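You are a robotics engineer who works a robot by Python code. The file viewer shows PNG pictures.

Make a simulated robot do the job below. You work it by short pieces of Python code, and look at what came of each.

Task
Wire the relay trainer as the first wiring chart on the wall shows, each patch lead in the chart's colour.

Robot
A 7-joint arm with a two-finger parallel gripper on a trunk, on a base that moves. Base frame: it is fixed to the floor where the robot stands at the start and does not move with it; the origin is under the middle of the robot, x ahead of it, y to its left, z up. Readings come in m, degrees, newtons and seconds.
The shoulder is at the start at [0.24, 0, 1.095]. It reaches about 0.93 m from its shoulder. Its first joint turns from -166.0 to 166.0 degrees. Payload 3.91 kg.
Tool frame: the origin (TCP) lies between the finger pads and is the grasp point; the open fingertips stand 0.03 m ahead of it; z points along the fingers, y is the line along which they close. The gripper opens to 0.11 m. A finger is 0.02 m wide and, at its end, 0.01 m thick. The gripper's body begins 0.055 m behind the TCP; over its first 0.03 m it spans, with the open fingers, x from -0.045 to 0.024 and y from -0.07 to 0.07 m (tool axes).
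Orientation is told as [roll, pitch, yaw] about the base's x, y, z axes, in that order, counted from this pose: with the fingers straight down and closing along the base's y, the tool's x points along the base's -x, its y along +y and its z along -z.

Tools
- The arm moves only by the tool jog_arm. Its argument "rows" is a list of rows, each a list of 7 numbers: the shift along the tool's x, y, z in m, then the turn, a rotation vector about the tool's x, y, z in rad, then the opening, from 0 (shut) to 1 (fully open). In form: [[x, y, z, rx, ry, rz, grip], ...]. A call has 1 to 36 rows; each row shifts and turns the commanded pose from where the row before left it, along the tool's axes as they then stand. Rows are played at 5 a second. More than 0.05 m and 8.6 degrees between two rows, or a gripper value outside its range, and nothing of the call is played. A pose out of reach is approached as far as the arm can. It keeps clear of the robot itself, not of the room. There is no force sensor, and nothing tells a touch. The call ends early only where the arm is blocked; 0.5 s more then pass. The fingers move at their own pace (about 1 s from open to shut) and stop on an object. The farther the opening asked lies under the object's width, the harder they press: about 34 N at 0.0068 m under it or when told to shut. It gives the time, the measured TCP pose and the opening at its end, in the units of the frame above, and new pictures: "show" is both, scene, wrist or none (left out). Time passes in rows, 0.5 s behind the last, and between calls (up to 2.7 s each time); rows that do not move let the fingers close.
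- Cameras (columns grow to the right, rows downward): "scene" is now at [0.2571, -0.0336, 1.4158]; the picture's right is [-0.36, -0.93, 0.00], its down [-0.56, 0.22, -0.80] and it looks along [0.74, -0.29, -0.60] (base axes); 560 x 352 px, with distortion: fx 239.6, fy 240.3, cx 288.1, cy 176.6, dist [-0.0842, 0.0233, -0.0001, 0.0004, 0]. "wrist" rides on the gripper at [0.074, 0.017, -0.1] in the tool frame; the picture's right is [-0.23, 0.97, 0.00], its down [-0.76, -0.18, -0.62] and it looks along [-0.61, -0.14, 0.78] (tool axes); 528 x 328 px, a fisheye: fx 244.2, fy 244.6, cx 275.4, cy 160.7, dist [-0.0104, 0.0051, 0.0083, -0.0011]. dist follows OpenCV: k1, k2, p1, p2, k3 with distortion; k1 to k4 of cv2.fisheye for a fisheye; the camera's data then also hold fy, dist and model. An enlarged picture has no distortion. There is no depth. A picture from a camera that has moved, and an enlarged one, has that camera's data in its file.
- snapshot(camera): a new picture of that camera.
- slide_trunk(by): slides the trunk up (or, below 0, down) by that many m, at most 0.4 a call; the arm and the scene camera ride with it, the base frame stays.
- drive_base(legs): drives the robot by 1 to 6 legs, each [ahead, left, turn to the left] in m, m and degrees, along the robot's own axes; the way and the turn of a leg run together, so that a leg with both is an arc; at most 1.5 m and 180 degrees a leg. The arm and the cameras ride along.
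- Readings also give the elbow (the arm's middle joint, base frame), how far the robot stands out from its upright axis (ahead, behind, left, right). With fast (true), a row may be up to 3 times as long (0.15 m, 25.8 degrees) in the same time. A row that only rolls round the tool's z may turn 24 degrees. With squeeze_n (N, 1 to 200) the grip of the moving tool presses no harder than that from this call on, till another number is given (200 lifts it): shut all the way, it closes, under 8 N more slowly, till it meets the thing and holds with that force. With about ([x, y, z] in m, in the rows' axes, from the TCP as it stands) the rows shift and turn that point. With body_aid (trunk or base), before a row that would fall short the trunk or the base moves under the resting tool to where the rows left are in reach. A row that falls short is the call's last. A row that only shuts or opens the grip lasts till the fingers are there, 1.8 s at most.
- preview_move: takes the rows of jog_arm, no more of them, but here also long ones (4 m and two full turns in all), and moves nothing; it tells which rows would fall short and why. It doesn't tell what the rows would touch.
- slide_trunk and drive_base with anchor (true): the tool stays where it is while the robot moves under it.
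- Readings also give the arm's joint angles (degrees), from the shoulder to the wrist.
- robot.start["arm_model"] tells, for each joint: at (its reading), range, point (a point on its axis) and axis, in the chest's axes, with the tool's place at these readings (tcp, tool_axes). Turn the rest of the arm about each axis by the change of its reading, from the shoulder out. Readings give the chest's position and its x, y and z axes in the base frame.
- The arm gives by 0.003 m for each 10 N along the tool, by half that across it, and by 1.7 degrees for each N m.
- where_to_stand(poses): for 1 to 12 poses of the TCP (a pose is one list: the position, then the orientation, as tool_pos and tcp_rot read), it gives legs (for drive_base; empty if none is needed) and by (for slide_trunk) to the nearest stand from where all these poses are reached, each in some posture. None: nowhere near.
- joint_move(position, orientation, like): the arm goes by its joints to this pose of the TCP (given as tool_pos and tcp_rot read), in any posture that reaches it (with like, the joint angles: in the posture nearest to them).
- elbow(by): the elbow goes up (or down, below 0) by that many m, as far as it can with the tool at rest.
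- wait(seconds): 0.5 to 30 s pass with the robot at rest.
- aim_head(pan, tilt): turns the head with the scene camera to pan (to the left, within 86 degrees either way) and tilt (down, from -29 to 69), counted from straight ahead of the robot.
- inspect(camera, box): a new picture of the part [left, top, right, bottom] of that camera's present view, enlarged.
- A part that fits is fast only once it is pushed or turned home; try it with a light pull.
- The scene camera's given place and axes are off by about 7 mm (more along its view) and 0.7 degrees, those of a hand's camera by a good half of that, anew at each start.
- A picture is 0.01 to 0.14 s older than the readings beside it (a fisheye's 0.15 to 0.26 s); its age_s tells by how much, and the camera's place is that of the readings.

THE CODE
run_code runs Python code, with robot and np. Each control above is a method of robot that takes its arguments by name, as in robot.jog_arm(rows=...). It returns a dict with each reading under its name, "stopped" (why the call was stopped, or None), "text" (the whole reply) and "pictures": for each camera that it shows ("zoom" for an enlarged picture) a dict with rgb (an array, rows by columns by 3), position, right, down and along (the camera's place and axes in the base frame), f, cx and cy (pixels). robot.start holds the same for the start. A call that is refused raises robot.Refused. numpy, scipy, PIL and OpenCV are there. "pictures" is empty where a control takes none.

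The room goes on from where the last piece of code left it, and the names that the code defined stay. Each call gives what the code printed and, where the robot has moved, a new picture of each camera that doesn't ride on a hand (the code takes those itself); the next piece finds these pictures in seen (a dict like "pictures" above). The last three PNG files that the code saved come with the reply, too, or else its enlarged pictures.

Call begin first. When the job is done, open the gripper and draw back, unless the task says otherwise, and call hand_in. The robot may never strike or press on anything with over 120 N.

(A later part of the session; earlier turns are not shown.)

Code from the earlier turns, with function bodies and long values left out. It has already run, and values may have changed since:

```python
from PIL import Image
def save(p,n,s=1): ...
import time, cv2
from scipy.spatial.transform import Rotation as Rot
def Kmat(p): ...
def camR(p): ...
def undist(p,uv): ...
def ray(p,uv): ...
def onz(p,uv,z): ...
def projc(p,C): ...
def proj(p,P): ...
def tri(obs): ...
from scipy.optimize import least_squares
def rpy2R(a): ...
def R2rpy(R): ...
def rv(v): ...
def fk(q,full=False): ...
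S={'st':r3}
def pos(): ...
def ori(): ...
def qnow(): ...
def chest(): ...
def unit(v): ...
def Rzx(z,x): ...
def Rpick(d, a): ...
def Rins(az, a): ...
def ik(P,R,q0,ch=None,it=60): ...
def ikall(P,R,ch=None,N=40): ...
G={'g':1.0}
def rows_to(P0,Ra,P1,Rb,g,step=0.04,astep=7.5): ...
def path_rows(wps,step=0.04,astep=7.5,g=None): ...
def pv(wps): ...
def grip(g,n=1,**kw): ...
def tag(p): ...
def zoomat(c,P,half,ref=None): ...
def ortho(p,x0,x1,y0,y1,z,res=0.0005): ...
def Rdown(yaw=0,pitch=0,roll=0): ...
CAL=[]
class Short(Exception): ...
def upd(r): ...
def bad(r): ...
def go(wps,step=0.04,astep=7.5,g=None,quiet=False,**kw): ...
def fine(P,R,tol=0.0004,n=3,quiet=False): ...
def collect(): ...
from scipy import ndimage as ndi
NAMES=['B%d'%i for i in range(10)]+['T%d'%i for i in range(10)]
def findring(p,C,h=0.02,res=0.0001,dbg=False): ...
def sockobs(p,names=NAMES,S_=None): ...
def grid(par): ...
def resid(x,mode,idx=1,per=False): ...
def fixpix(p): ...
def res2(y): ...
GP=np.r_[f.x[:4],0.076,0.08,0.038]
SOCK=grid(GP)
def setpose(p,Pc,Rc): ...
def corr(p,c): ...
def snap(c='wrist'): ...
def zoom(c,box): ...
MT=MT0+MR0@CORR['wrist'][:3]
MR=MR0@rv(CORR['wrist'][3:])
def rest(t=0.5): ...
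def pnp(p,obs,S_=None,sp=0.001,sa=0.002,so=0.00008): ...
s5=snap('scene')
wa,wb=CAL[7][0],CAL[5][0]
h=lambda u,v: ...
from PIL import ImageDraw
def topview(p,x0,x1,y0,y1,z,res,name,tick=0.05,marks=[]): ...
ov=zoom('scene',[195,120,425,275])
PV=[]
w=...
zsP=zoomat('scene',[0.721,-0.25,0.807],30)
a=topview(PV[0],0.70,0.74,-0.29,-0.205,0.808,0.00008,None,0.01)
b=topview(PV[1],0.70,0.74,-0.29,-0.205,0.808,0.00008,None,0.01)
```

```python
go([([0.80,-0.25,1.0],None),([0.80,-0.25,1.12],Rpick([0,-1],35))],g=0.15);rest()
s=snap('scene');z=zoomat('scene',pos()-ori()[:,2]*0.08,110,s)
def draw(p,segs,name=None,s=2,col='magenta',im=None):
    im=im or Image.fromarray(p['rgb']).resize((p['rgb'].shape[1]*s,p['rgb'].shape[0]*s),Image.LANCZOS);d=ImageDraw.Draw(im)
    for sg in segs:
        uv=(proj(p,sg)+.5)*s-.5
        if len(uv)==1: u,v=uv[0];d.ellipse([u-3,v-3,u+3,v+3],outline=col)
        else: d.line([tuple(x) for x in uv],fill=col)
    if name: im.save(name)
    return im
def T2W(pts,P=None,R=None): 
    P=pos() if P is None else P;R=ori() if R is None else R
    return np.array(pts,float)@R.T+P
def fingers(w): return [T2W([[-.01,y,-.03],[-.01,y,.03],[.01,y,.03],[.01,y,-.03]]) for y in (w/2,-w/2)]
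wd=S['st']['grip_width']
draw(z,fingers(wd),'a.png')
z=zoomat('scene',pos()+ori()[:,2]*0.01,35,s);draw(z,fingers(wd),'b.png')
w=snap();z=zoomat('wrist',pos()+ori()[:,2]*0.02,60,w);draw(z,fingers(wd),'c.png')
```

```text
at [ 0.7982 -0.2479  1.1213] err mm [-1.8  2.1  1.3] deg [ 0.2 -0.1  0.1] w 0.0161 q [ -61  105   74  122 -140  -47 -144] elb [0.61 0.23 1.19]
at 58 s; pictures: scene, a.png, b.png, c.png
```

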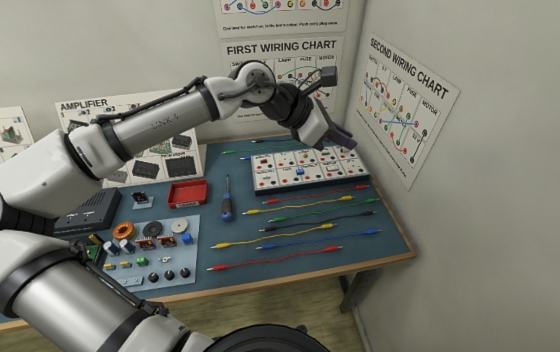

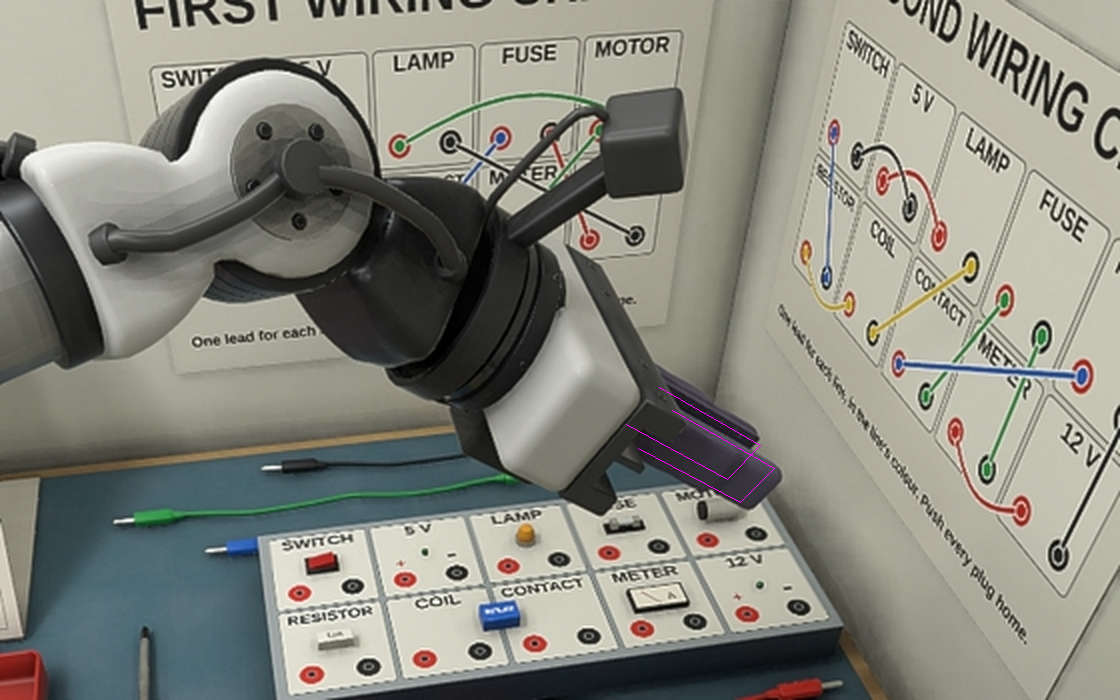

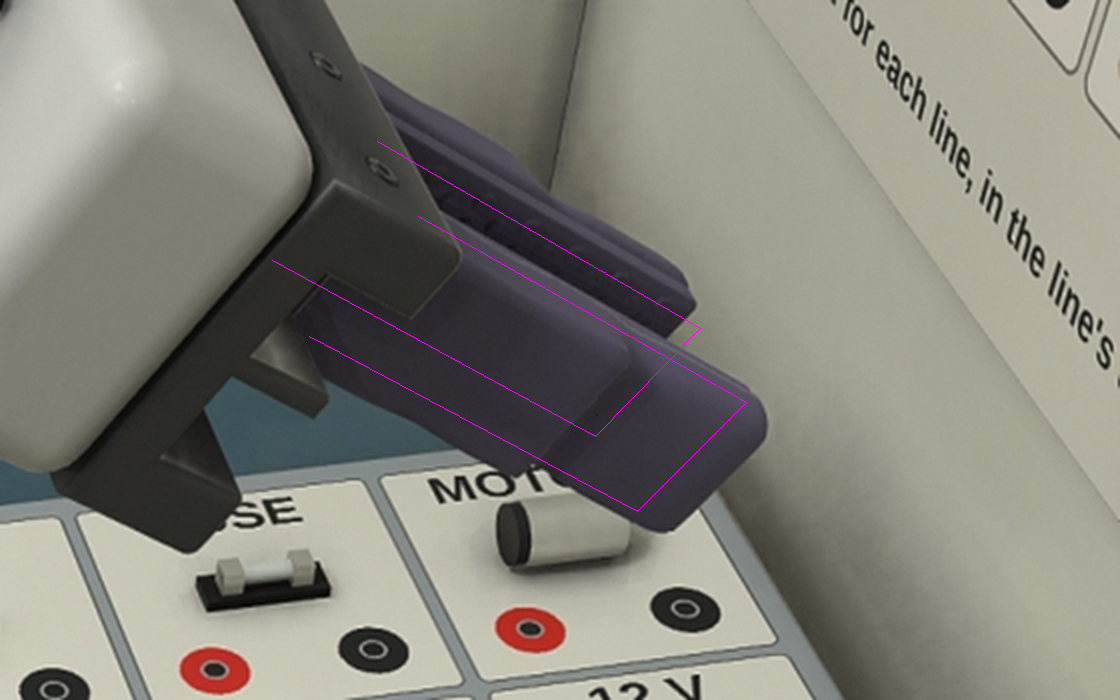

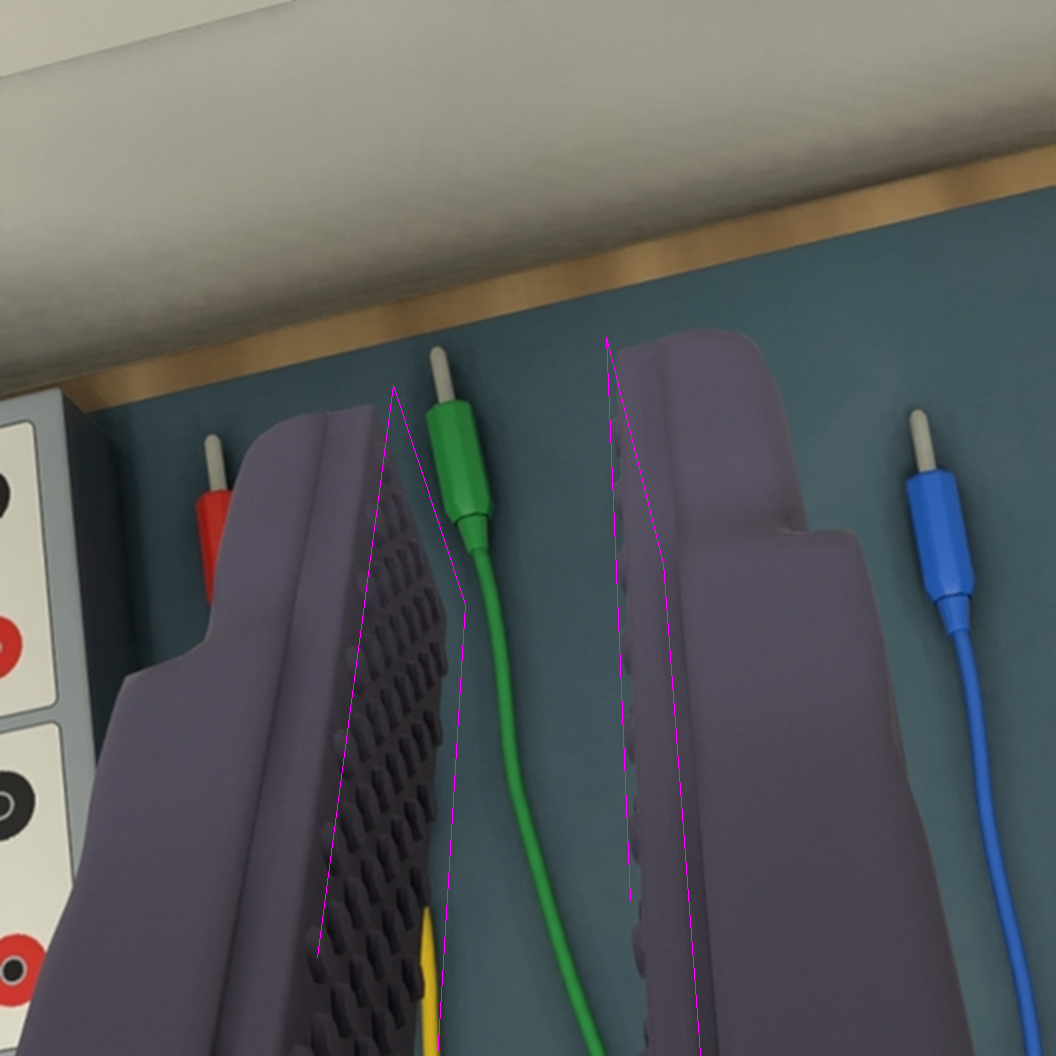

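```python
ZP=GP[2];ZT=ZP-0.035;ZA=ZT+0.0055
RX0,RX1,RY0,RY1,RRES=0.935,1.12,-0.452,-0.05,0.0002
def ortho2(p,x0,x1,y0,y1,z,res):
    xs=x1-np.arange(int(round((x1-x0)/res)))*res;ys=y1-np.arange(int(round((y1-y0)/res)))*res
    X,Y=np.meshgrid(xs,ys,indexing='ij');Pw=np.c_[X.ravel(),Y.ravel(),np.full(X.size,z)]
    uv=proj(p,Pw).astype(np.float32);H,W=p['rgb'].shape[:2]
    ok=((uv[:,0]>1)&(uv[:,0]<W-2)&(uv[:,1]>1)&(uv[:,1]<H-2)&((Pw-p['position'])@p['along']>0.01)).reshape(X.shape)
    return cv2.remap(np.ascontiguousarray(p['rgb']),uv[:,0].reshape(X.shape),uv[:,1].reshape(X.shape),cv2.INTER_LINEAR),ok
stack=[]
for w,zs in CAL[3:]:
    for z in zs:
        im,ok=ortho2(z,RX0,RX1,RY0,RY1,ZP,RRES);g=im.astype(np.float32)
        wh=np.percentile(g[...,1][ok],85);g*=215/wh
        dark=cv2.morphologyEx(((g[...,1]<110)&(g[...,0]<150)).astype(np.uint8),cv2.MORPH_OPEN,np.ones((85,85),np.uint8))
        dark=cv2.dilate(dark,np.ones((41,41),np.uint8))>0
        inner=np.zeros_like(dark);inner[55:-45,45:-50]=True
        g[~ok|(dark&inner)]=np.nan;stack.append(g.astype(np.float16))
import warnings;warnings.simplefilter('ignore')
REF=np.nan_to_num(np.nanmedian(np.array(stack),axis=0)).clip(0,255).astype(np.uint8);del stack
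Image.fromarray(REF).resize((REF.shape[1]*6//10,REF.shape[0]*6//10),Image.LANCZOS).save('a.png');print(REF.shape)
```

```text
(925, 2010, 3)
at 58 s; pictures: a.png
```

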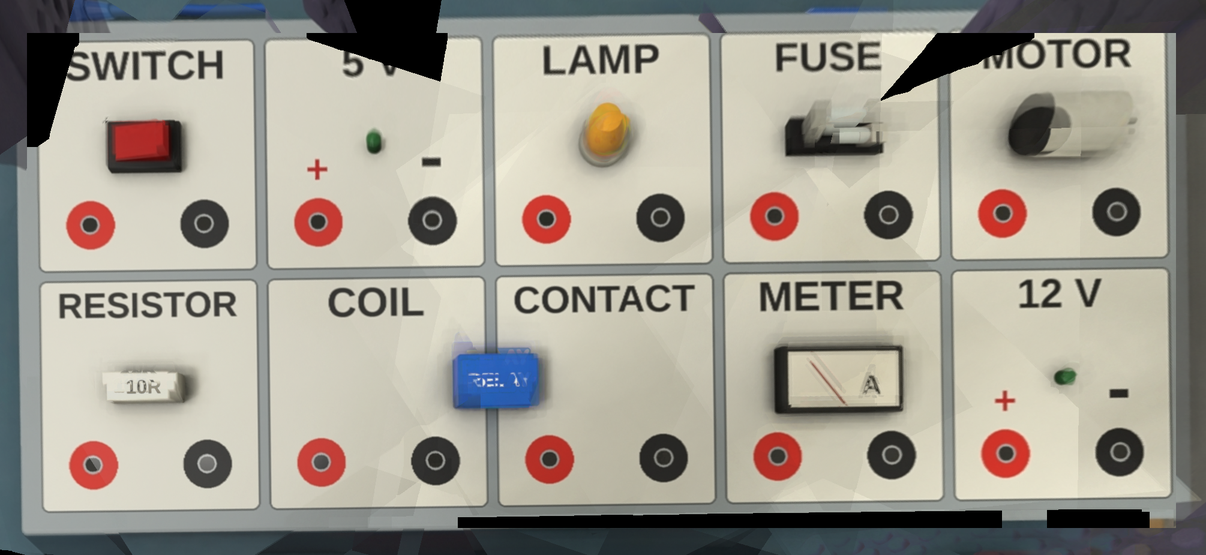

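```python
REFG=REF[...,1].astype(np.float32)
def r2w(u,v): return np.array([RX1-v/0.6*RRES,RY1-u/0.6*RRES,ZP])
PATCH=[]
for u in (95,130,165,205,565,600,640,800,835,860,1040,1075,1110): PATCH.append((r2w(u,66),20))
for u in (80,115,150,185,220,350,400,535,570,605,640,675,780,815,850,885,1040,1085): PATCH.append((r2w(u,300),30))
for u,v in ((262,275),(490,271),(718,269),(946,266),(317,170),(431,162),(1005,401),(1119,393),(263,505),(492,500),(720,497),(948,494),(42,277),(1166,263),(45,508),(1168,492)): PATCH.append((r2w(u,v),26))
for n in NAMES: PATCH.append((SOCK[n],48))
def patchobs(p,marg=22,thr=0.9):
    out=[];H,W=p['rgb'].shape[:2]
    for k,(C,hp) in enumerate(PATCH):
        i=int(round((RX1-C[0])/RRES));j=int(round((RY1-C[1])/RRES));C=np.array([RX1-i*RRES,RY1-j*RRES,ZP])
        if (C-p['position'])@p['along']<0.02: continue
        uv=proj(p,C)[0]
        if not(5<uv[0]<W-5 and 5<uv[1]<H-5): continue
        T=REFG[i-hp:i+hp+1,j-hp:j+hp+1]
        if T.shape!=(2*hp+1,)*2: continue
        m=(hp+marg)*RRES
        im,ok=ortho2(p,C[0]-m-RRES,C[0]+m,C[1]-m-RRES,C[1]+m,ZP,RRES)
        if ok.mean()<0.95: continue
        sc=cv2.matchTemplate(cv2.GaussianBlur(im[...,1].astype(np.float32),(0,0),1.0),cv2.GaussianBlur(T,(0,0),1.2),cv2.TM_CCOEFF_NORMED)
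        a,b=np.unravel_index(sc.argmax(),sc.shape)
        if sc[a,b]<thr or a in(0,sc.shape[0]-1) or b in (0,sc.shape[1]-1): continue
        da=(sc[a-1,b]-sc[a+1,b])/(2*(sc[a-1,b]-2*sc[a,b]+sc[a+1,b]));db=(sc[a,b-1]-sc[a,b+1])/(2*(sc[a,b-1]-2*sc[a,b]+sc[a,b+1]))
        X=C-np.array([a+da-marg,b+db-marg,0])*RRES
        out.append((k,unit(camR(p).T@(X-p['position'])),C,sc[a,b]))
    return out
def locate(pics,others=(),marg=22,sp=0.001,sa=0.003,verbose=True):
    allp=list(pics)+list(others);P00=np.array(pics[0]['position'])
    Pp,Rp=np.array(pics[0]['position']),camR(pics[0])
    for it,mg in enumerate((marg,6)):
        o=[]
        for p in pics:o+=patchobs(p,mg,0.8 if it==0 else 0.9)
        if len(o)<3:
            if verbose: print('locate: only',len(o),'patches')
            return len(o)
        prior=setpose({},Pp,Rp)
        Pc,Rc,d,e=pnp(prior,o,{t[0]:t[2] for t in o},sp=sp,sa=sa,so=0.00008)
        for p in allp:setpose(p,Pc,Rc)
    if verbose: print('locate',pics[0].get('cam'),len(o),'patches; shift mm',(d[:3]*1000).round(1),'deg',np.degrees(d[3:]).round(2),'rms',round(e*1000,3))
    return len(o)
t=time.time()
s=snap('scene');zs=[zoomat('scene',[1.02,y,ZP],45,s) for y in (-0.16,-0.34)];print(time.time()-t)
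locate(zs,[s],sp=0.003);print(time.time()-t)
locate(CAL[5][1]);locate([CAL[5][0]])
```

```text
2.119961977005005
locate scene 87 patches; shift mm [-0.4 -0.3  0.5] deg [0.01 0.02 0.01] rms 0.035
3.2439377307891846
locate wrist 59 patches; shift mm [-0.1 -0.  -0. ] deg [ 0.   -0.02  0.  ] rms 0.031
locate wrist 21 patches; shift mm [-0.3  0.2 -0. ] deg [-0.02 -0.09 -0.01] rms 0.055
at 58 s; pictures: 119_zoom.png, 120_zoom.png
```

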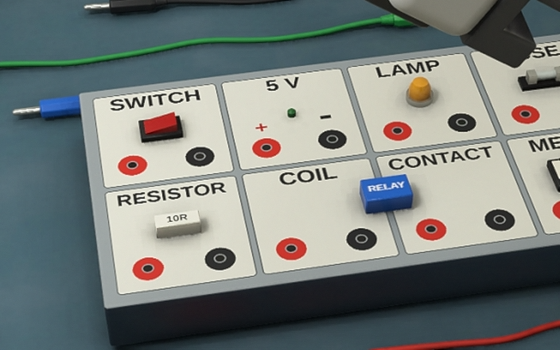

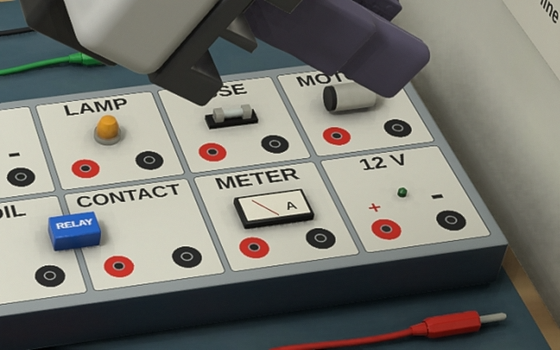

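```python
for n,wp in dict(
 pickR_front=[([0.722,-0.22,0.9],Rpick([0,-1],33)),([0.722,-0.22,0.83],None)],
 pickR_right=[([0.85,-0.40,0.9],Rpick([0,-1],33)),([0.85,-0.40,0.83],None)],
 pickL=[([0.9,-0.2,1.0],Rins(180,30)),([0.85,-0.1,0.9],Rpick([0,1],33)),([0.85,-0.1,0.83],None)],
 pickL2=[([0.9,-0.2,1.0],Rins(180,30)),([0.75,0.0,0.9],Rpick([0,1],33)),([0.75,0.0,0.83],None)],
 pickL3=[([0.9,-0.2,1.0],Rins(180,30)),([0.85,-0.2,0.9],Rpick([0,1],33)),([0.85,-0.2,0.83],None)],
 ins=[([0.9,-0.2,1.0],Rins(180,33)),([1.03,-0.08,0.88],None),([1.03,-0.41,0.88],Rins(135,33)),([0.97,-0.41,0.88],Rins(90,33))],
 ).items():
    print(n,end=': ');pv(wp)
```

```text
pickR_front: every row is in reach
pickR_right: every row is in reach
pickL: every row is in reach
pickL2: every row is in reach
pickL3: every row is in reach
ins: every row is in reach
at 58 s; pictures: scene
```

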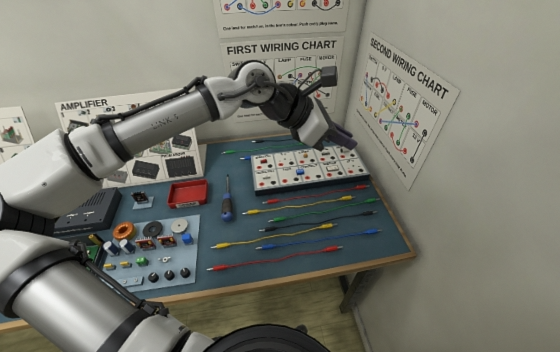

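```python
PINL=0.017
def samp(p,Pw):
    sh=Pw.shape[:-1];uv=proj(p,Pw.reshape(-1,3)).astype(np.float32)
    if 'blur' not in p: p['blur']=cv2.GaussianBlur(p['rgb'].astype(np.float32),(0,0),0.8)
    return np.stack([ndi.map_coordinates(p['blur'][...,c],[uv[:,1],uv[:,0]],order=1,mode='nearest') for c in range(3)],-1).reshape(sh+(3,))
def pinobs(p,tip,u,rng=0.003,srange=(0.0035,0.0125)):
    # gives rays through the pin's centre line and through the tip
    o=p['position'];v=unit(tip-o);n=unit(np.cross(u,v));sn=np.linalg.norm(np.cross(u,v))
    st=0.00005;t=np.arange(-rng-0.0025,rng+0.0025,st);ss=np.linspace(srange[0],srange[1],10)
    pr=samp(p,tip[None,None]-ss[:,None,None]*u+t[None,:,None]*n)
    g=np.linalg.norm(ndi.gaussian_filter1d(pr,2,axis=1,order=1),axis=2);g=np.sqrt(g);k=int(round(0.002/st))
    sc=np.minimum(g[:,:-2*k],g[:,2*k:])+0.5*(g[:,:-2*k]+g[:,2*k:]);tt=t[k:-k]
    best=(-1,)
    for sl in np.arange(-0.3,0.301,0.01):
        tot=sum(ndi.shift(sc[i],-sl*(ss[i]-ss.mean())/st,order=1) for i in range(len(ss)))
        if tot.max()>best[0]: best=(tot.max(),sl,tt[tot.argmax()])
    _,sl,t0=best
    A=tip-ss[0]*u+(t0+sl*(ss[0]-ss.mean()))*n;B=tip-ss[-1]*u+(t0+sl*(ss[-1]-ss.mean()))*n
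    u2=unit(A-B);c=A+u2*ss[0]
    w=unit(u2-v*(u2@v));t=np.arange(-rng,rng,st)
    pr=samp(p,c[None,None]+np.array([-0.0004,0,0.0004])[:,None,None]*n+t[None,:,None]*w).mean(0)
    g=np.linalg.norm(ndi.gaussian_filter1d(pr,3,axis=0,order=1),axis=1)
    bg=pr[-8:].mean(0);dif=np.linalg.norm(pr-bg,axis=1)
    pk=[i for i in range(1,len(g)-1) if g[i]>=g[i-1] and g[i]>=g[i+1] and g[i]>0.55*g.max()]
    i=pk[-1] if pk else len(g)//2
    E=c+t[i]*w
    # tip taken as a ball of 1.3 mm radius
    ctr=E-0.0013*w
    return dict(o=np.array(o),A=unit(A-o),B=unit(B-o),E=unit(ctr-o),sc=best[0]/len(ss),pts=[A,B,E])
def fitplug(pics,tip,u,prior=None,rng=0.003,its=3):
    tip=np.array(tip,float);u=unit(u)
    for it in range(its):
        ob=[pinobs(p,tip,u,rng if it==0 else 0.0015) for p in pics]
        def rs(x):
            T=x[:3];U=x[3:]/np.linalg.norm(x[3:]);out=[(np.linalg.norm(x[3:])-1)*100]
            for b in ob:
                nrm=unit(np.cross(b['A'],b['B']));D=np.linalg.norm(T-b['o']);sg=0.00003+D*0.0002
                out+=[nrm@(T-0.0035*U-b['o'])/sg,nrm@(T-0.0125*U-b['o'])/sg]
                v=T-0.0013*U-b['o'];out+=list((v-b['E']*(v@b['E']))/(2*sg))
            if prior: out+=list(prior(T,U))
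            return np.array(out)
        f=least_squares(rs,np.r_[tip,u],x_scale=[.001]*3+[.05]*3);tip=f.x[:3];u=unit(f.x[3:])
    return tip,u,f.fun,ob
def plugsegs(p,tip,u):
    n=unit(np.cross(u,tip-p['position']))
    prof=[(0,0),(0,.001),(.002,.002),(.017,.002),(.017,.0055),(.043,.0055),(.047,.004),(.055,.0024)]
    return [np.array([tip-u*s+sg*r*n for s,r in prof]) for sg in (1,-1)]
ontable=lambda T,U:[(T[2]-ZA)/0.00005,U[2]/0.001]
def grasp_pose(tip,u,a,clear=0.0015,back=None,zt=None):
    d=unit([u[0],u[1],0]);R=Rpick(d,a)
    back=0.02*np.sin(np.radians(a))+0.005 if back is None else back
    C=tip-d*(PINL+back);C[2]=(ZT if zt is None else zt)+clear
    return C-R@np.array([-0.01,0,0.03]),R
def wlook(P,half=45,loc=True):
    rest();w=snap();z=zoomat('wrist',P,half,w);ex=[]
    if loc:
        c=[C for C,_ in PATCH if (C-w['position'])@w['along']>0.03 and 40<proj(w,C)[0][0]<490 and 5<proj(w,C)[0][1]<215]
        if len(c)>4:
            c=np.array(c);c=c[np.argsort(np.linalg.norm(c-w['position'],axis=1))[:14]]
            ex=[zoomat('wrist',c.mean(0),65,w)];locate(ex+[z],[w])
    return w,z
def toolpose(p):
    R=camR(p)@MR.T;return p['position']-R@MT,R
tip0=np.array([0.722,-0.279,ZA]);u0=np.array([0.01,-1,0])
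Pg,Rg=grasp_pose(tip0,u0,33)
go([(Pg+[0,0,0.08],Rg),(Pg+[0,0,0.025],Rg,0.02)],g=0.22)
w,z=wlook(tip0-u0*0.02)
tip,u,rs,ob=fitplug([z],tip0,u0,ontable,rng=0.004);print(tip,u,rs.round(1),ob[0]['sc'])
draw(z,plugsegs(z,tip,u),'a.png');save(w,'b.png',2)
print(toolpose(w)[0]-pos())
```

```text
at [ 0.7213 -0.2303  0.8547] err mm [-0.2 -3.9  0.9] deg [-0.1  0.1 -0.1] w 0.0243 q [ -67   89  115  136 -110  -22 -133] elb [0.59 0.26 1.08]
locate wrist 17 patches; shift mm [ 0.3 -2.   0.6] deg [-0.02  0.18 -0.14] rms 0.041
[ 0.7211 -0.2785  0.8081] [ 0.0101 -0.9999  0.    ] [ 0. -0.  0. -0. -0. -0.  0.  0.] 6.473426
[ 0.     -0.0012  0.0021]
at 60 s; pictures: scene, a.png, b.png
```

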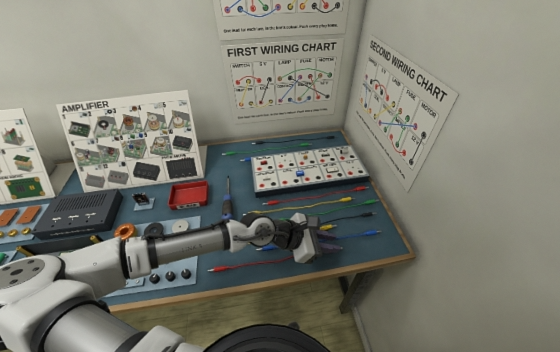

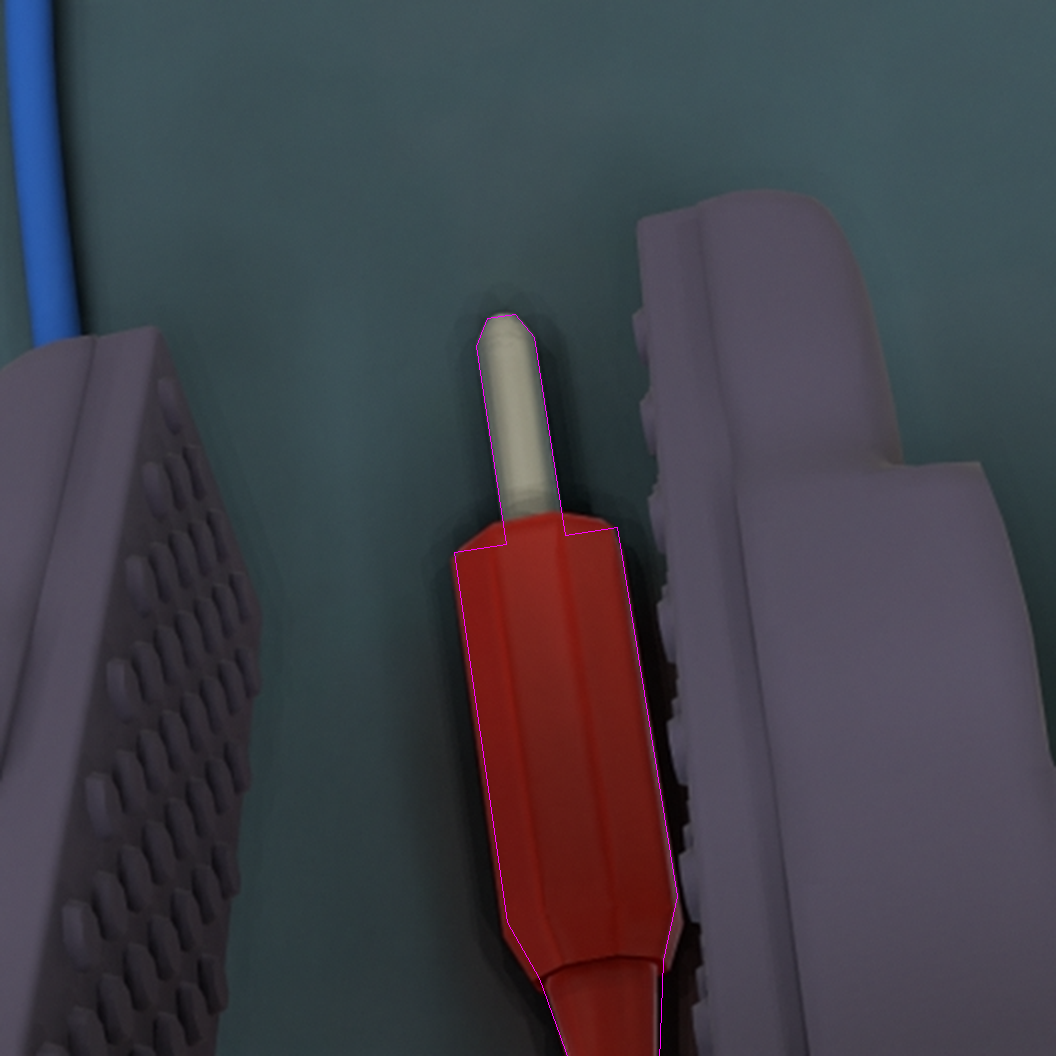

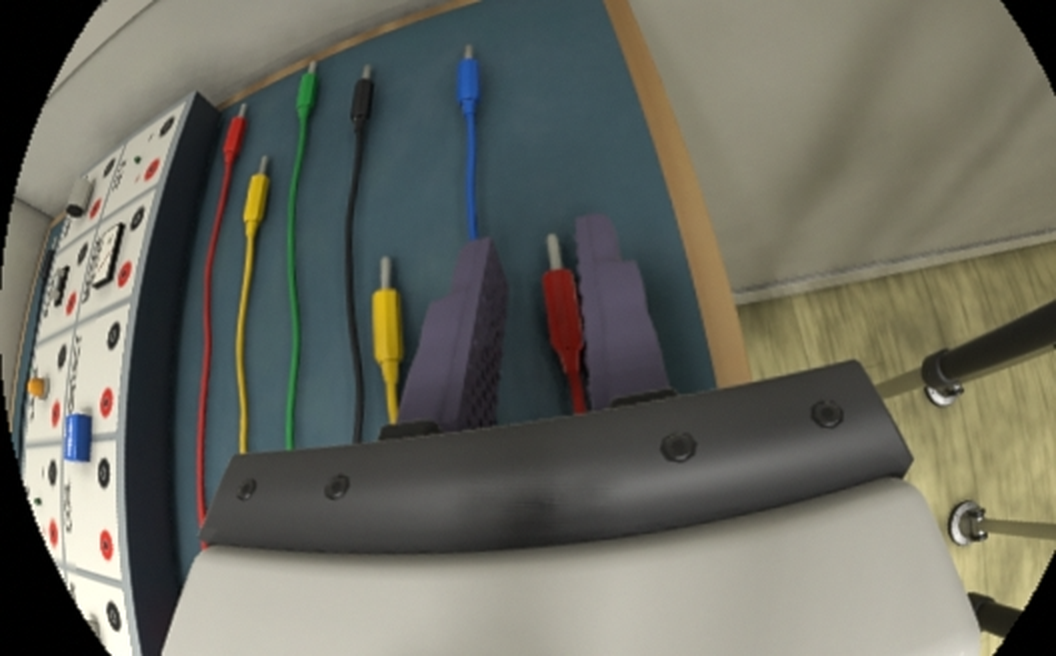

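```python
def gofrom(Pc,Rc,wps,step=0.02,astep=6,g=None,**kw):
    if g is not None: G['g']=g
    rows=[];P,R=Pc,Rc
    for wp in wps:
        P1=np.array(wp[0],float);R1=wp[1] if wp[1] is not None else R
        rows+=rows_to(P,R,P1,R1,G['g'],wp[2] if len(wp)>2 else step,astep);P,R=P1,R1
    for i in range(0,len(rows),36):
        r=upd(robot.jog_arm(rows=rows[i:i+36],**kw))
        if bad(r): raise Short(r['text'])
def shift(d,step=0.02,g=None,**kw): gofrom(pos(),ori(),[(pos()+d,None)],step,g=g,**kw)
Pc,Rc=toolpose(w)
Pg,Rg=grasp_pose(tip,u,33,clear=0.005)
gofrom(Pc,Rc,[(Pg+[0,0,0.012],Rg),(Pg,Rg,0.006)])
for i in range(7):
    w,z=wlook(tip-u*0.02);Pc,Rc=toolpose(w)
    t2,u2,rs,ob=fitplug([z],tip,u,ontable)
    C=np.array([-0.01,0,0.03])
    print(i,'corner over table: cam',round(((Pc+Rc@C)[2]-ZT)*1000,2),'tcp',round(((pos()+ori()@C)[2]-ZT)*1000,2),'elev',np.degrees(np.arcsin(-Rc[2,2])).round(2),'tip in tool',Rc.T@(t2-Pc))
    if i<6: shift([0,0,-0.001])
zs_=zoomat('scene',tip-u*0.03,25);save(zs_,'a.png',2);draw(z,plugsegs(z,t2,u2),'b.png')
```

```text
locate wrist 13 patches; shift mm [ 0.8 -2.   0.5] deg [-0.06  0.16 -0.17] rms 0.034
0 corner over table: cam 5.11 tcp 4.04 elev 32.84 tip in tool [0.0089 0.0016 0.0585]
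locate wrist 15 patches; shift mm [ 1.  -1.7  0.9] deg [-0.06  0.18 -0.14] rms 0.037
1 corner over table: cam 4.07 tcp 2.24 elev 32.84 tip in tool [0.0097 0.0017 0.0579]
locate wrist 14 patches; shift mm [ 0.7 -1.8  1.1] deg [-0.09  0.17 -0.16] rms 0.043
2 corner over table: cam 3.06 tcp 1.94 elev 32.83 tip in tool [0.0105 0.0016 0.0573]
locate wrist 14 patches; shift mm [ 0.  -1.8  1.5] deg [-0.04  0.24 -0.17] rms 0.039
3 corner over table: cam 1.64 tcp 0.44 elev 32.84 tip in tool [0.0118 0.0016 0.0566]
locate: only 1 patches
4 corner over table: cam -1.35 tcp -0.86 elev 32.77 tip in tool [0.0135 0.0019 0.0538]
locate: only 1 patches
5 corner over table: cam -1.35 tcp -0.86 elev 32.77 tip in tool [0.0135 0.0019 0.0538]
locate wrist 14 patches; shift mm [ 0.6 -1.3  0.7] deg [-0.02  0.18 -0.25] rms 0.042
6 corner over table: cam -0.65 tcp -1.53 elev 32.81 tip in tool [0.0137 0.0015 0.0554]
at 68 s; pictures: scene, a.png, b.png
```

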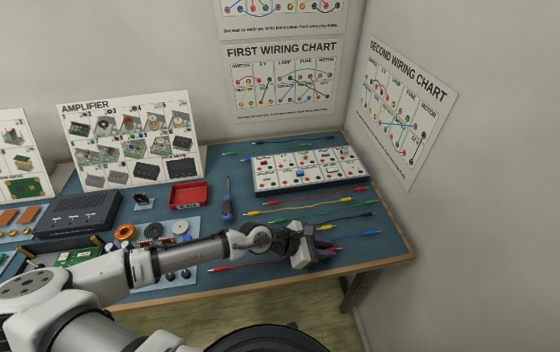

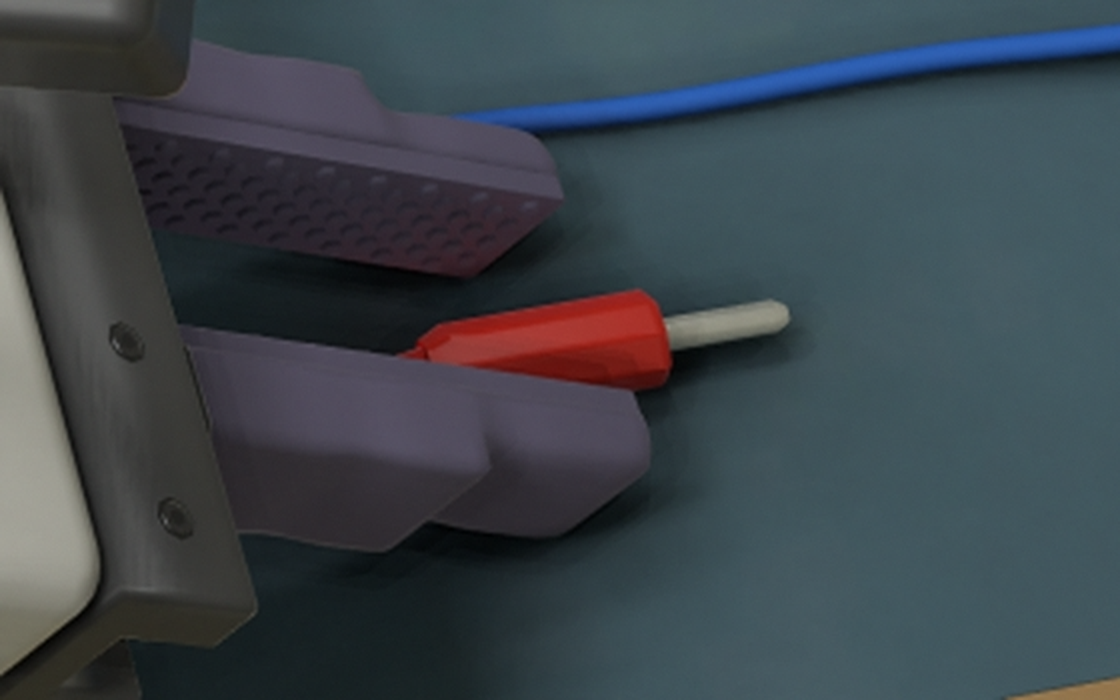

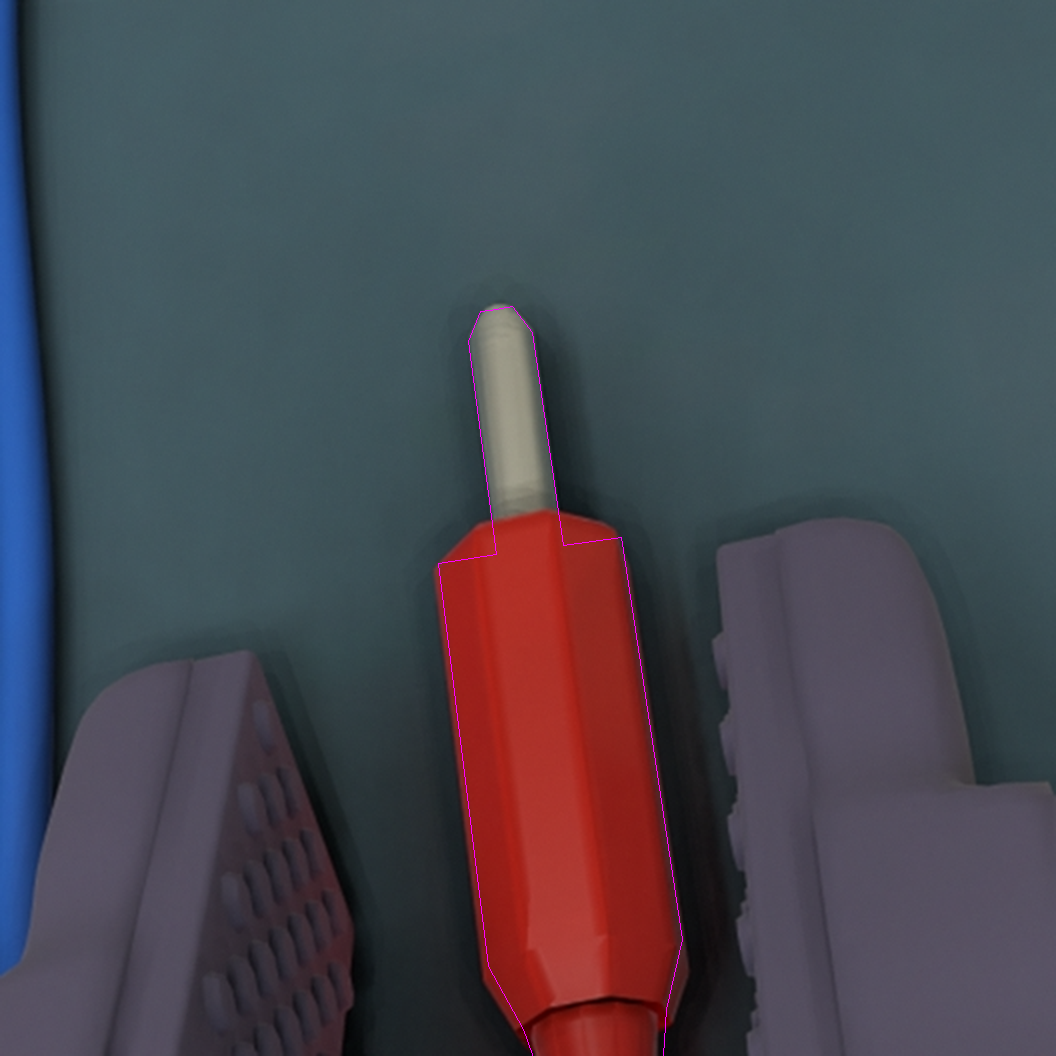

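```python
Pc0,Rc0=toolpose(w);cam0=(np.array(w['position']),camR(w));tref=t2.copy()
for i in range(3):
    shift([0,0,-0.001])
    w,z=wlook(tip-u*0.02);Pc,Rc=toolpose(w)
    print(i,'corner over table: cam',round(((Pc+Rc@C)[2]-ZT)*1000,2),'tcp',round(((pos()+ori()@C)[2]-ZT)*1000,2),'elev',np.degrees(np.arcsin(-Rc[2,2])).round(2),S['st']['tcp_rot'])
    setpose(z,cam0[0]-[0,0,0.001*(i+1)],cam0[1]);t3,u3,rs,ob=fitplug([z],tip,u,ontable);print('   apparent shift of the plug mm',((t3-tref)*1000).round(2))
shift([0,0,0.004])
w,z=wlook(tip-u*0.02);Pc,Rc=toolpose(w)
print('corner over table: cam',round(((Pc+Rc@C)[2]-ZT)*1000,2),'tcp',round(((pos()+ori()@C)[2]-ZT)*1000,2))
save(z,'a.png')
```

```text
locate: only 0 patches
0 corner over table: cam -2.87 tcp -1.52 elev 32.57 [-1.0, 57.5, 90.3]
   apparent shift of the plug mm [-0.18  0.87  0.  ]
locate: only 0 patches
1 corner over table: cam -2.87 tcp -1.52 elev 32.57 [-1.0, 57.5, 90.3]
   apparent shift of the plug mm [-0.35  1.56  0.  ]
locate wrist 14 patches; shift mm [ 1.2 -0.3  0.9] deg [-0.07  0.22 -0.18] rms 0.04
2 corner over table: cam -0.63 tcp -1.55 elev 32.29 [-1.0, 57.7, 90.4]
   apparent shift of the plug mm [-0.46  2.36  0.  ]
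locate: only 1 patches
corner over table: cam -2.87 tcp -0.93
at 71 s; pictures: scene, a.png
```

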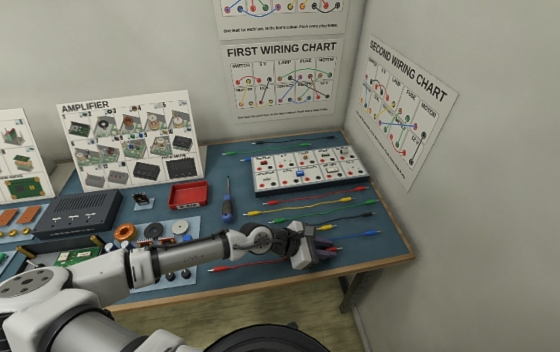

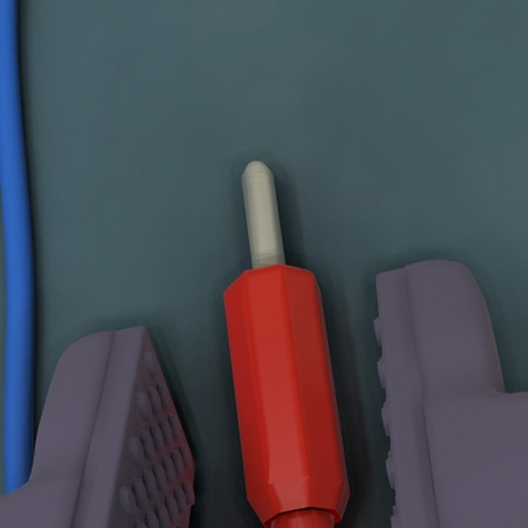

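```python
LOG=[]
_loc=locate
def locate(pics,others=(),marg=50,**kw):
    n=_loc(pics,others,marg,**kw)
    p=pics[0]
    if n>=8 and 'raw' in p: LOG.append((p['cam'],p['raw'],(np.array(p['position']),camR(p)),p['P'],p['R'],n))
    return n
shift(ori()@np.array([0,0.0015,0]))
grip(0.13);grip(0.0,2)
w,z=wlook(tip-u*0.02);Pc,Rc=toolpose(w)
t2,u2,rs,ob=fitplug([z],tip,u,ontable);print('in tool',Rc.T@(t2-Pc),Rc.T@u2)
HT,HU=Rc.T@(t2-Pc),Rc.T@u2
draw(z,plugsegs(z,t2,u2),'a.png')
shift([0,0,0.03],0.01)
def slook(P,half=25):
    s=snap('scene');z=zoomat('scene',P,half,s);zs=[zoomat('scene',[1.02,y,ZP],42,s) for y in (-0.16,-0.34)]
    locate(zs,[s,z],sp=0.002);return s,z
w,z=wlook(T2W(HT-0.01*HU));Pc,Rc=toolpose(w)
s,zs_=slook(Pc+Rc@(HT-0.02*HU))
t3,u3,rs,ob=fitplug([z,zs_],Pc+Rc@HT,Rc@HU);print('in tool',Rc.T@(t3-Pc),Rc.T@u3,rs.round(1))
draw(z,plugsegs(z,t3,u3),'b.png');draw(zs_,plugsegs(zs_,t3,u3),'c.png')
```

```text
grip 0.014
grip 0.0096
locate wrist 13 patches; shift mm [ 0.1 -0.8  1.2] deg [ 0.05  0.16 -0.15] rms 0.042
in tool [0.0125 0.0002 0.0562] [0.5423 0.0042 0.8402]
locate wrist 16 patches; shift mm [-0.9 -1.9  1.5] deg [-0.11  0.23 -0.03] rms 0.046
locate scene 85 patches; shift mm [ 0.1 -0.1  0.4] deg [-0.01  0.03  0.01] rms 0.032
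in tool [0.0126 0.0004 0.0558] [0.5869 0.0193 0.8094] [ 0.  -0.3  0.1 -0.1  0.5 -0.4  0.8 -0.2  0.3 -1.3  0.6]
at 75 s; pictures: scene, a.png, b.png, c.png
```

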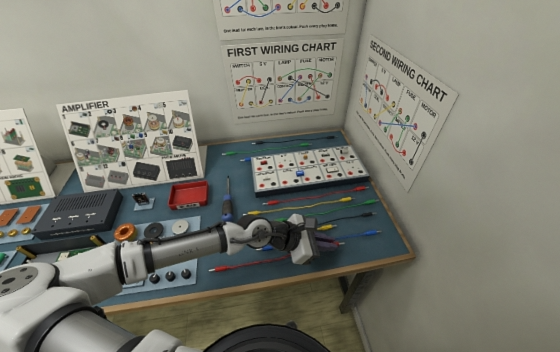

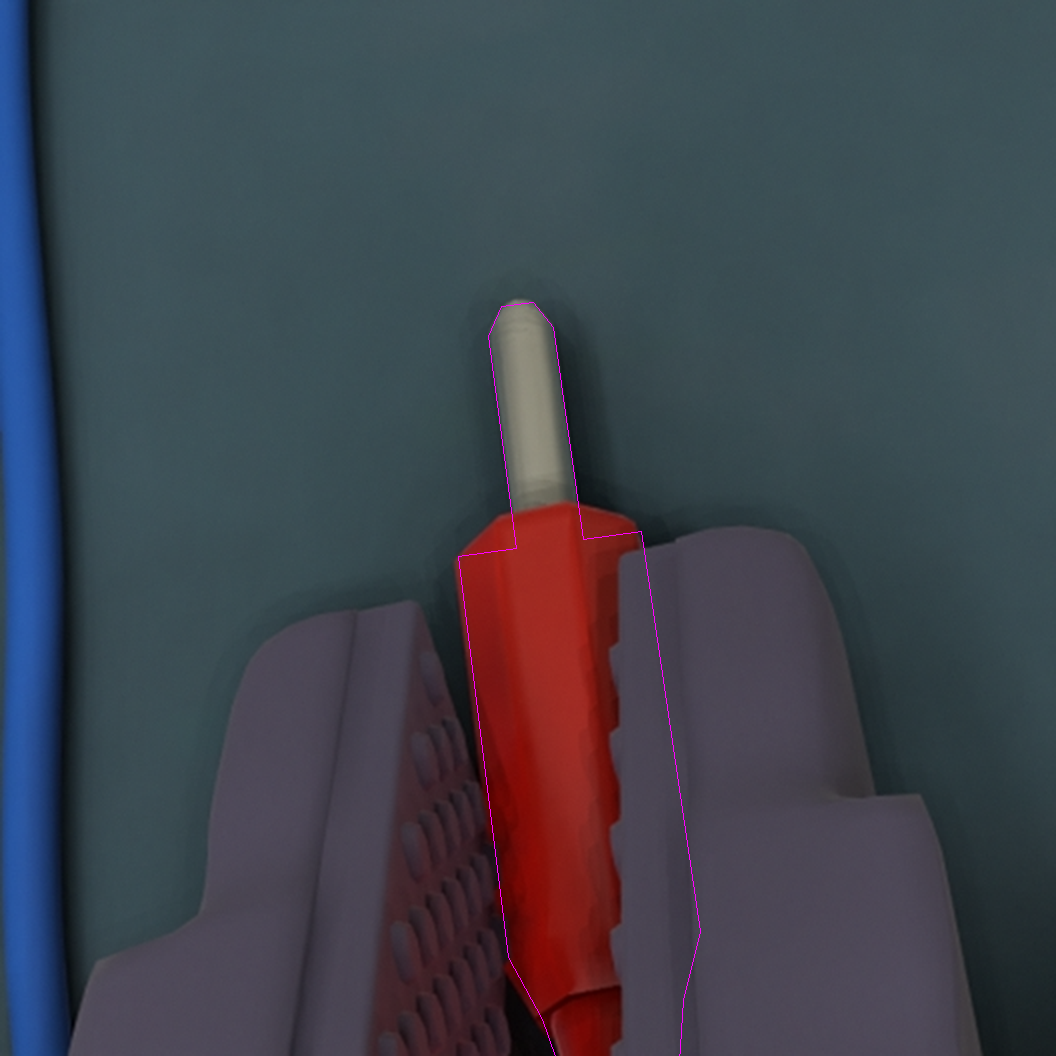

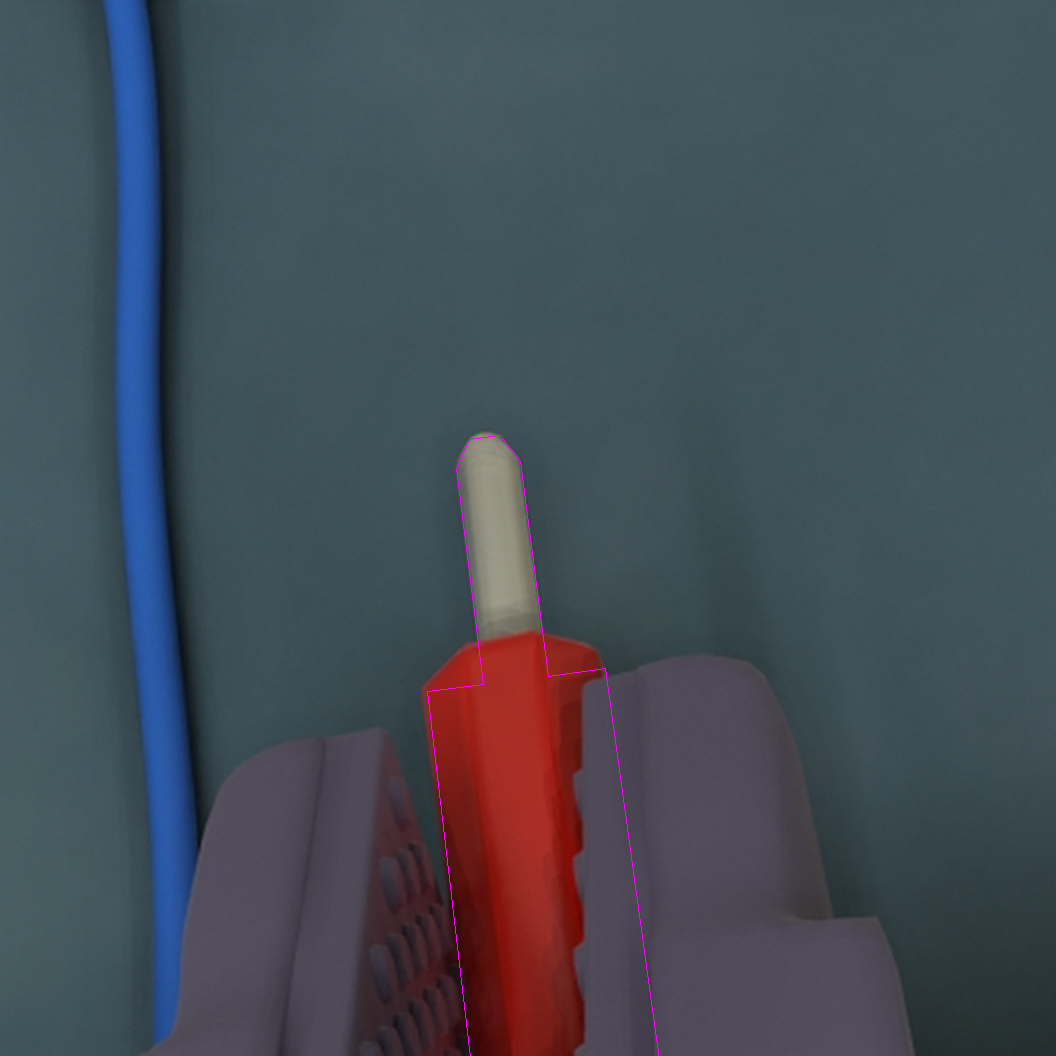

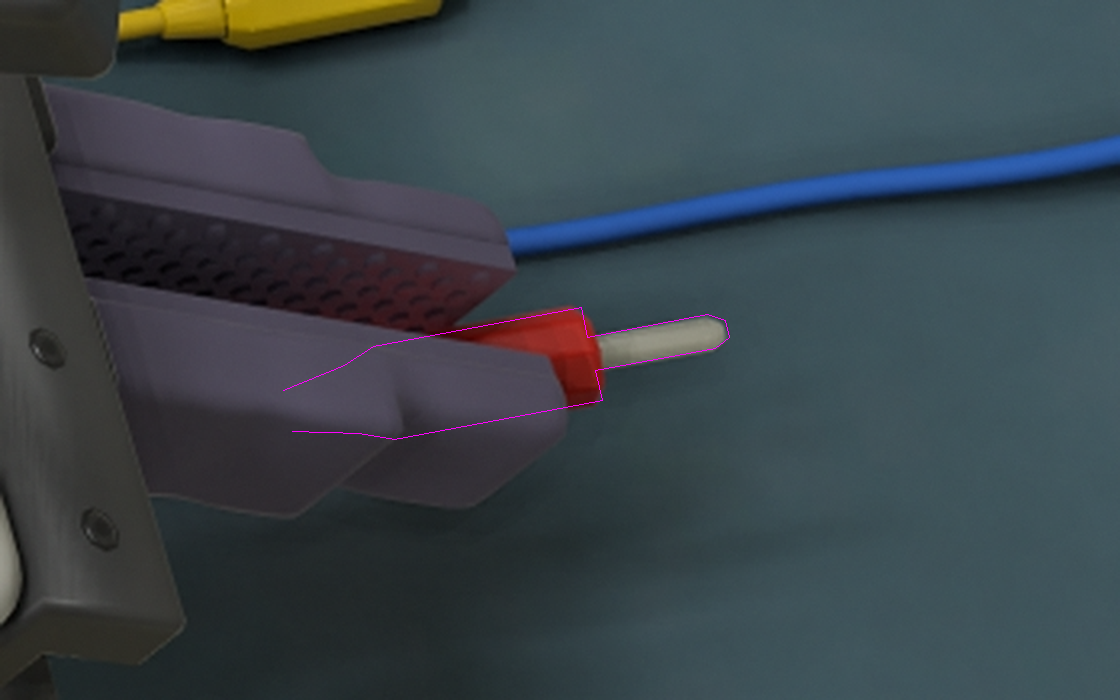

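```python
HT=np.array([0.0126,0.0003,0.056]);HU=unit([0.5423,0.0,0.8402])
def plugpose(tipW,az,tilt=None):
    # tool pose with the held pin straight down at tipW, the gripper leaning toward az
    a=np.degrees(np.arctan2(HU[0],HU[2]));R=Rins(az,a);v=R@HU
    R=rv(np.cross(v,[0,0,-1.]))@R
    return np.array(tipW)-R@HT,R
def tipnow(): return T2W(HT)
def carry(wps,step=0.025,astep=6,quiet=False):
    # wps: (tip position, R); the tip goes in straight lines
    rows=[];R=ori();T=tipnow()
    for wp in wps:
        T1=np.array(wp[0],float);R1=wp[1] if wp[1] is not None else R;st=wp[2] if len(wp)>2 else step
        w_=Rot.from_matrix(R.T@R1).as_rotvec();n=max(1,int(np.ceil(np.linalg.norm(T1-T)/st)),int(np.ceil(np.degrees(np.linalg.norm(w_))/astep)))
        for i in range(n):
            Ra=R@rv(w_*i/n);Rb=R@rv(w_*(i+1)/n);Pa=T+(T1-T)*i/n-Ra@HT;Pb=T+(T1-T)*(i+1)/n-Rb@HT
            rows.append([float(v) for v in np.r_[Ra.T@(Pb-Pa),w_/n,G['g']]])
        T,R=T1,R1
    for i in range(0,len(rows),36):
        r=upd(robot.jog_arm(rows=rows[i:i+36]))
        if bad(r): print(r['text']);raise Short()
    if not quiet: print('tip',tipnow(),'w',r['grip_width'],'q',np.round(r['joint angles']).astype(int),'elb',np.round(r['elbow'],2))
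def RI(az): return plugpose([0,0,0],az)[1]
def over(name='a.png',box=[195,120,425,275],s=2):
    z=zoom('scene',box);save(z,name,s);return z
carry([([0.74,-0.22,0.89],None),([0.76,-0.17,0.88],RI(270))]);rest()
over('a.png',[190,170,390,295]);save(snap(),'b.png',2)
```

```text
!! out of reach, approached as far as the arm can: row 17 (row 17: joint 2, 7 at its end (1 is at the shoulder); short by 0.002 m and 3.0 degrees)
t: 79.1
tool_pos: [0.7562, -0.1812, 0.9399]
tcp_rot: [0.0, -12.9, 90.1]
grip_width: 0.0096
joint angles: [-36.2, 123.3, 100.6, 127.3, -110.9, -75.7, -172.9]
elbow: [0.6784, 0.091, 1.2902]
out of reach, approached as far as the arm can: row 17 (row 17: joint 2, 7 at its end (1 is at the shoulder); short by 0.002 m and 3.0 degrees)
joints allow a turn about the tool's z of: [350.0, 0.0]
trunk travel left (down, up): [-0.615, 0.067]
robot x, y, heading: [0.1769, -0.0577, -0.1]
stands out: [0.638, 0.34, 0.34, 0.34]
chest position: [0.3128, -0.0586, 1.0991]
chest axes: [[1.0, 0.0011, 0.0002], [-0.0011, 1.0, -0.0002], [-0.0002, 0.0002, 1.0]]
head pan, tilt: [-10.1, 45.0]
Traceback (most recent call last):
  File "code29", line 26, in <module>
    carry([([0.74,-0.22,0.89],None),([0.76,-0.17,0.88],RI(270))]);rest()
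    ~~~~~^^^^^^^^^^^^^^^^^^^^^^^^^^^^^^^^^^^^^^^^^^^^^^^^^^^^^^^^
  File "code29", line 21, in carry
    if bad(r): print(r['text']);raise Short()
                                ^^^^^^^^^^^^^
Short
at 79 s; pictures: scene
```

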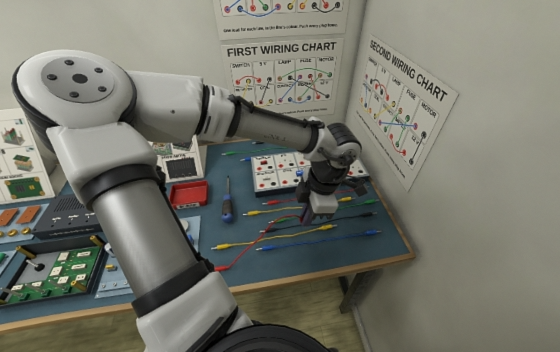

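```python
carry([([0.79,-0.15,0.88],RI(200))]);rest()
over('a.png',[190,170,390,295]);save(snap(),'b.png',2)
```

```text
tip [ 0.7922 -0.1487  0.8804] w 0.0096 q [ -44  108   95  144  -69  -90 -123] elb [0.68 0.15 1.21]
at 83 s; pictures: scene, a.png, b.png
```

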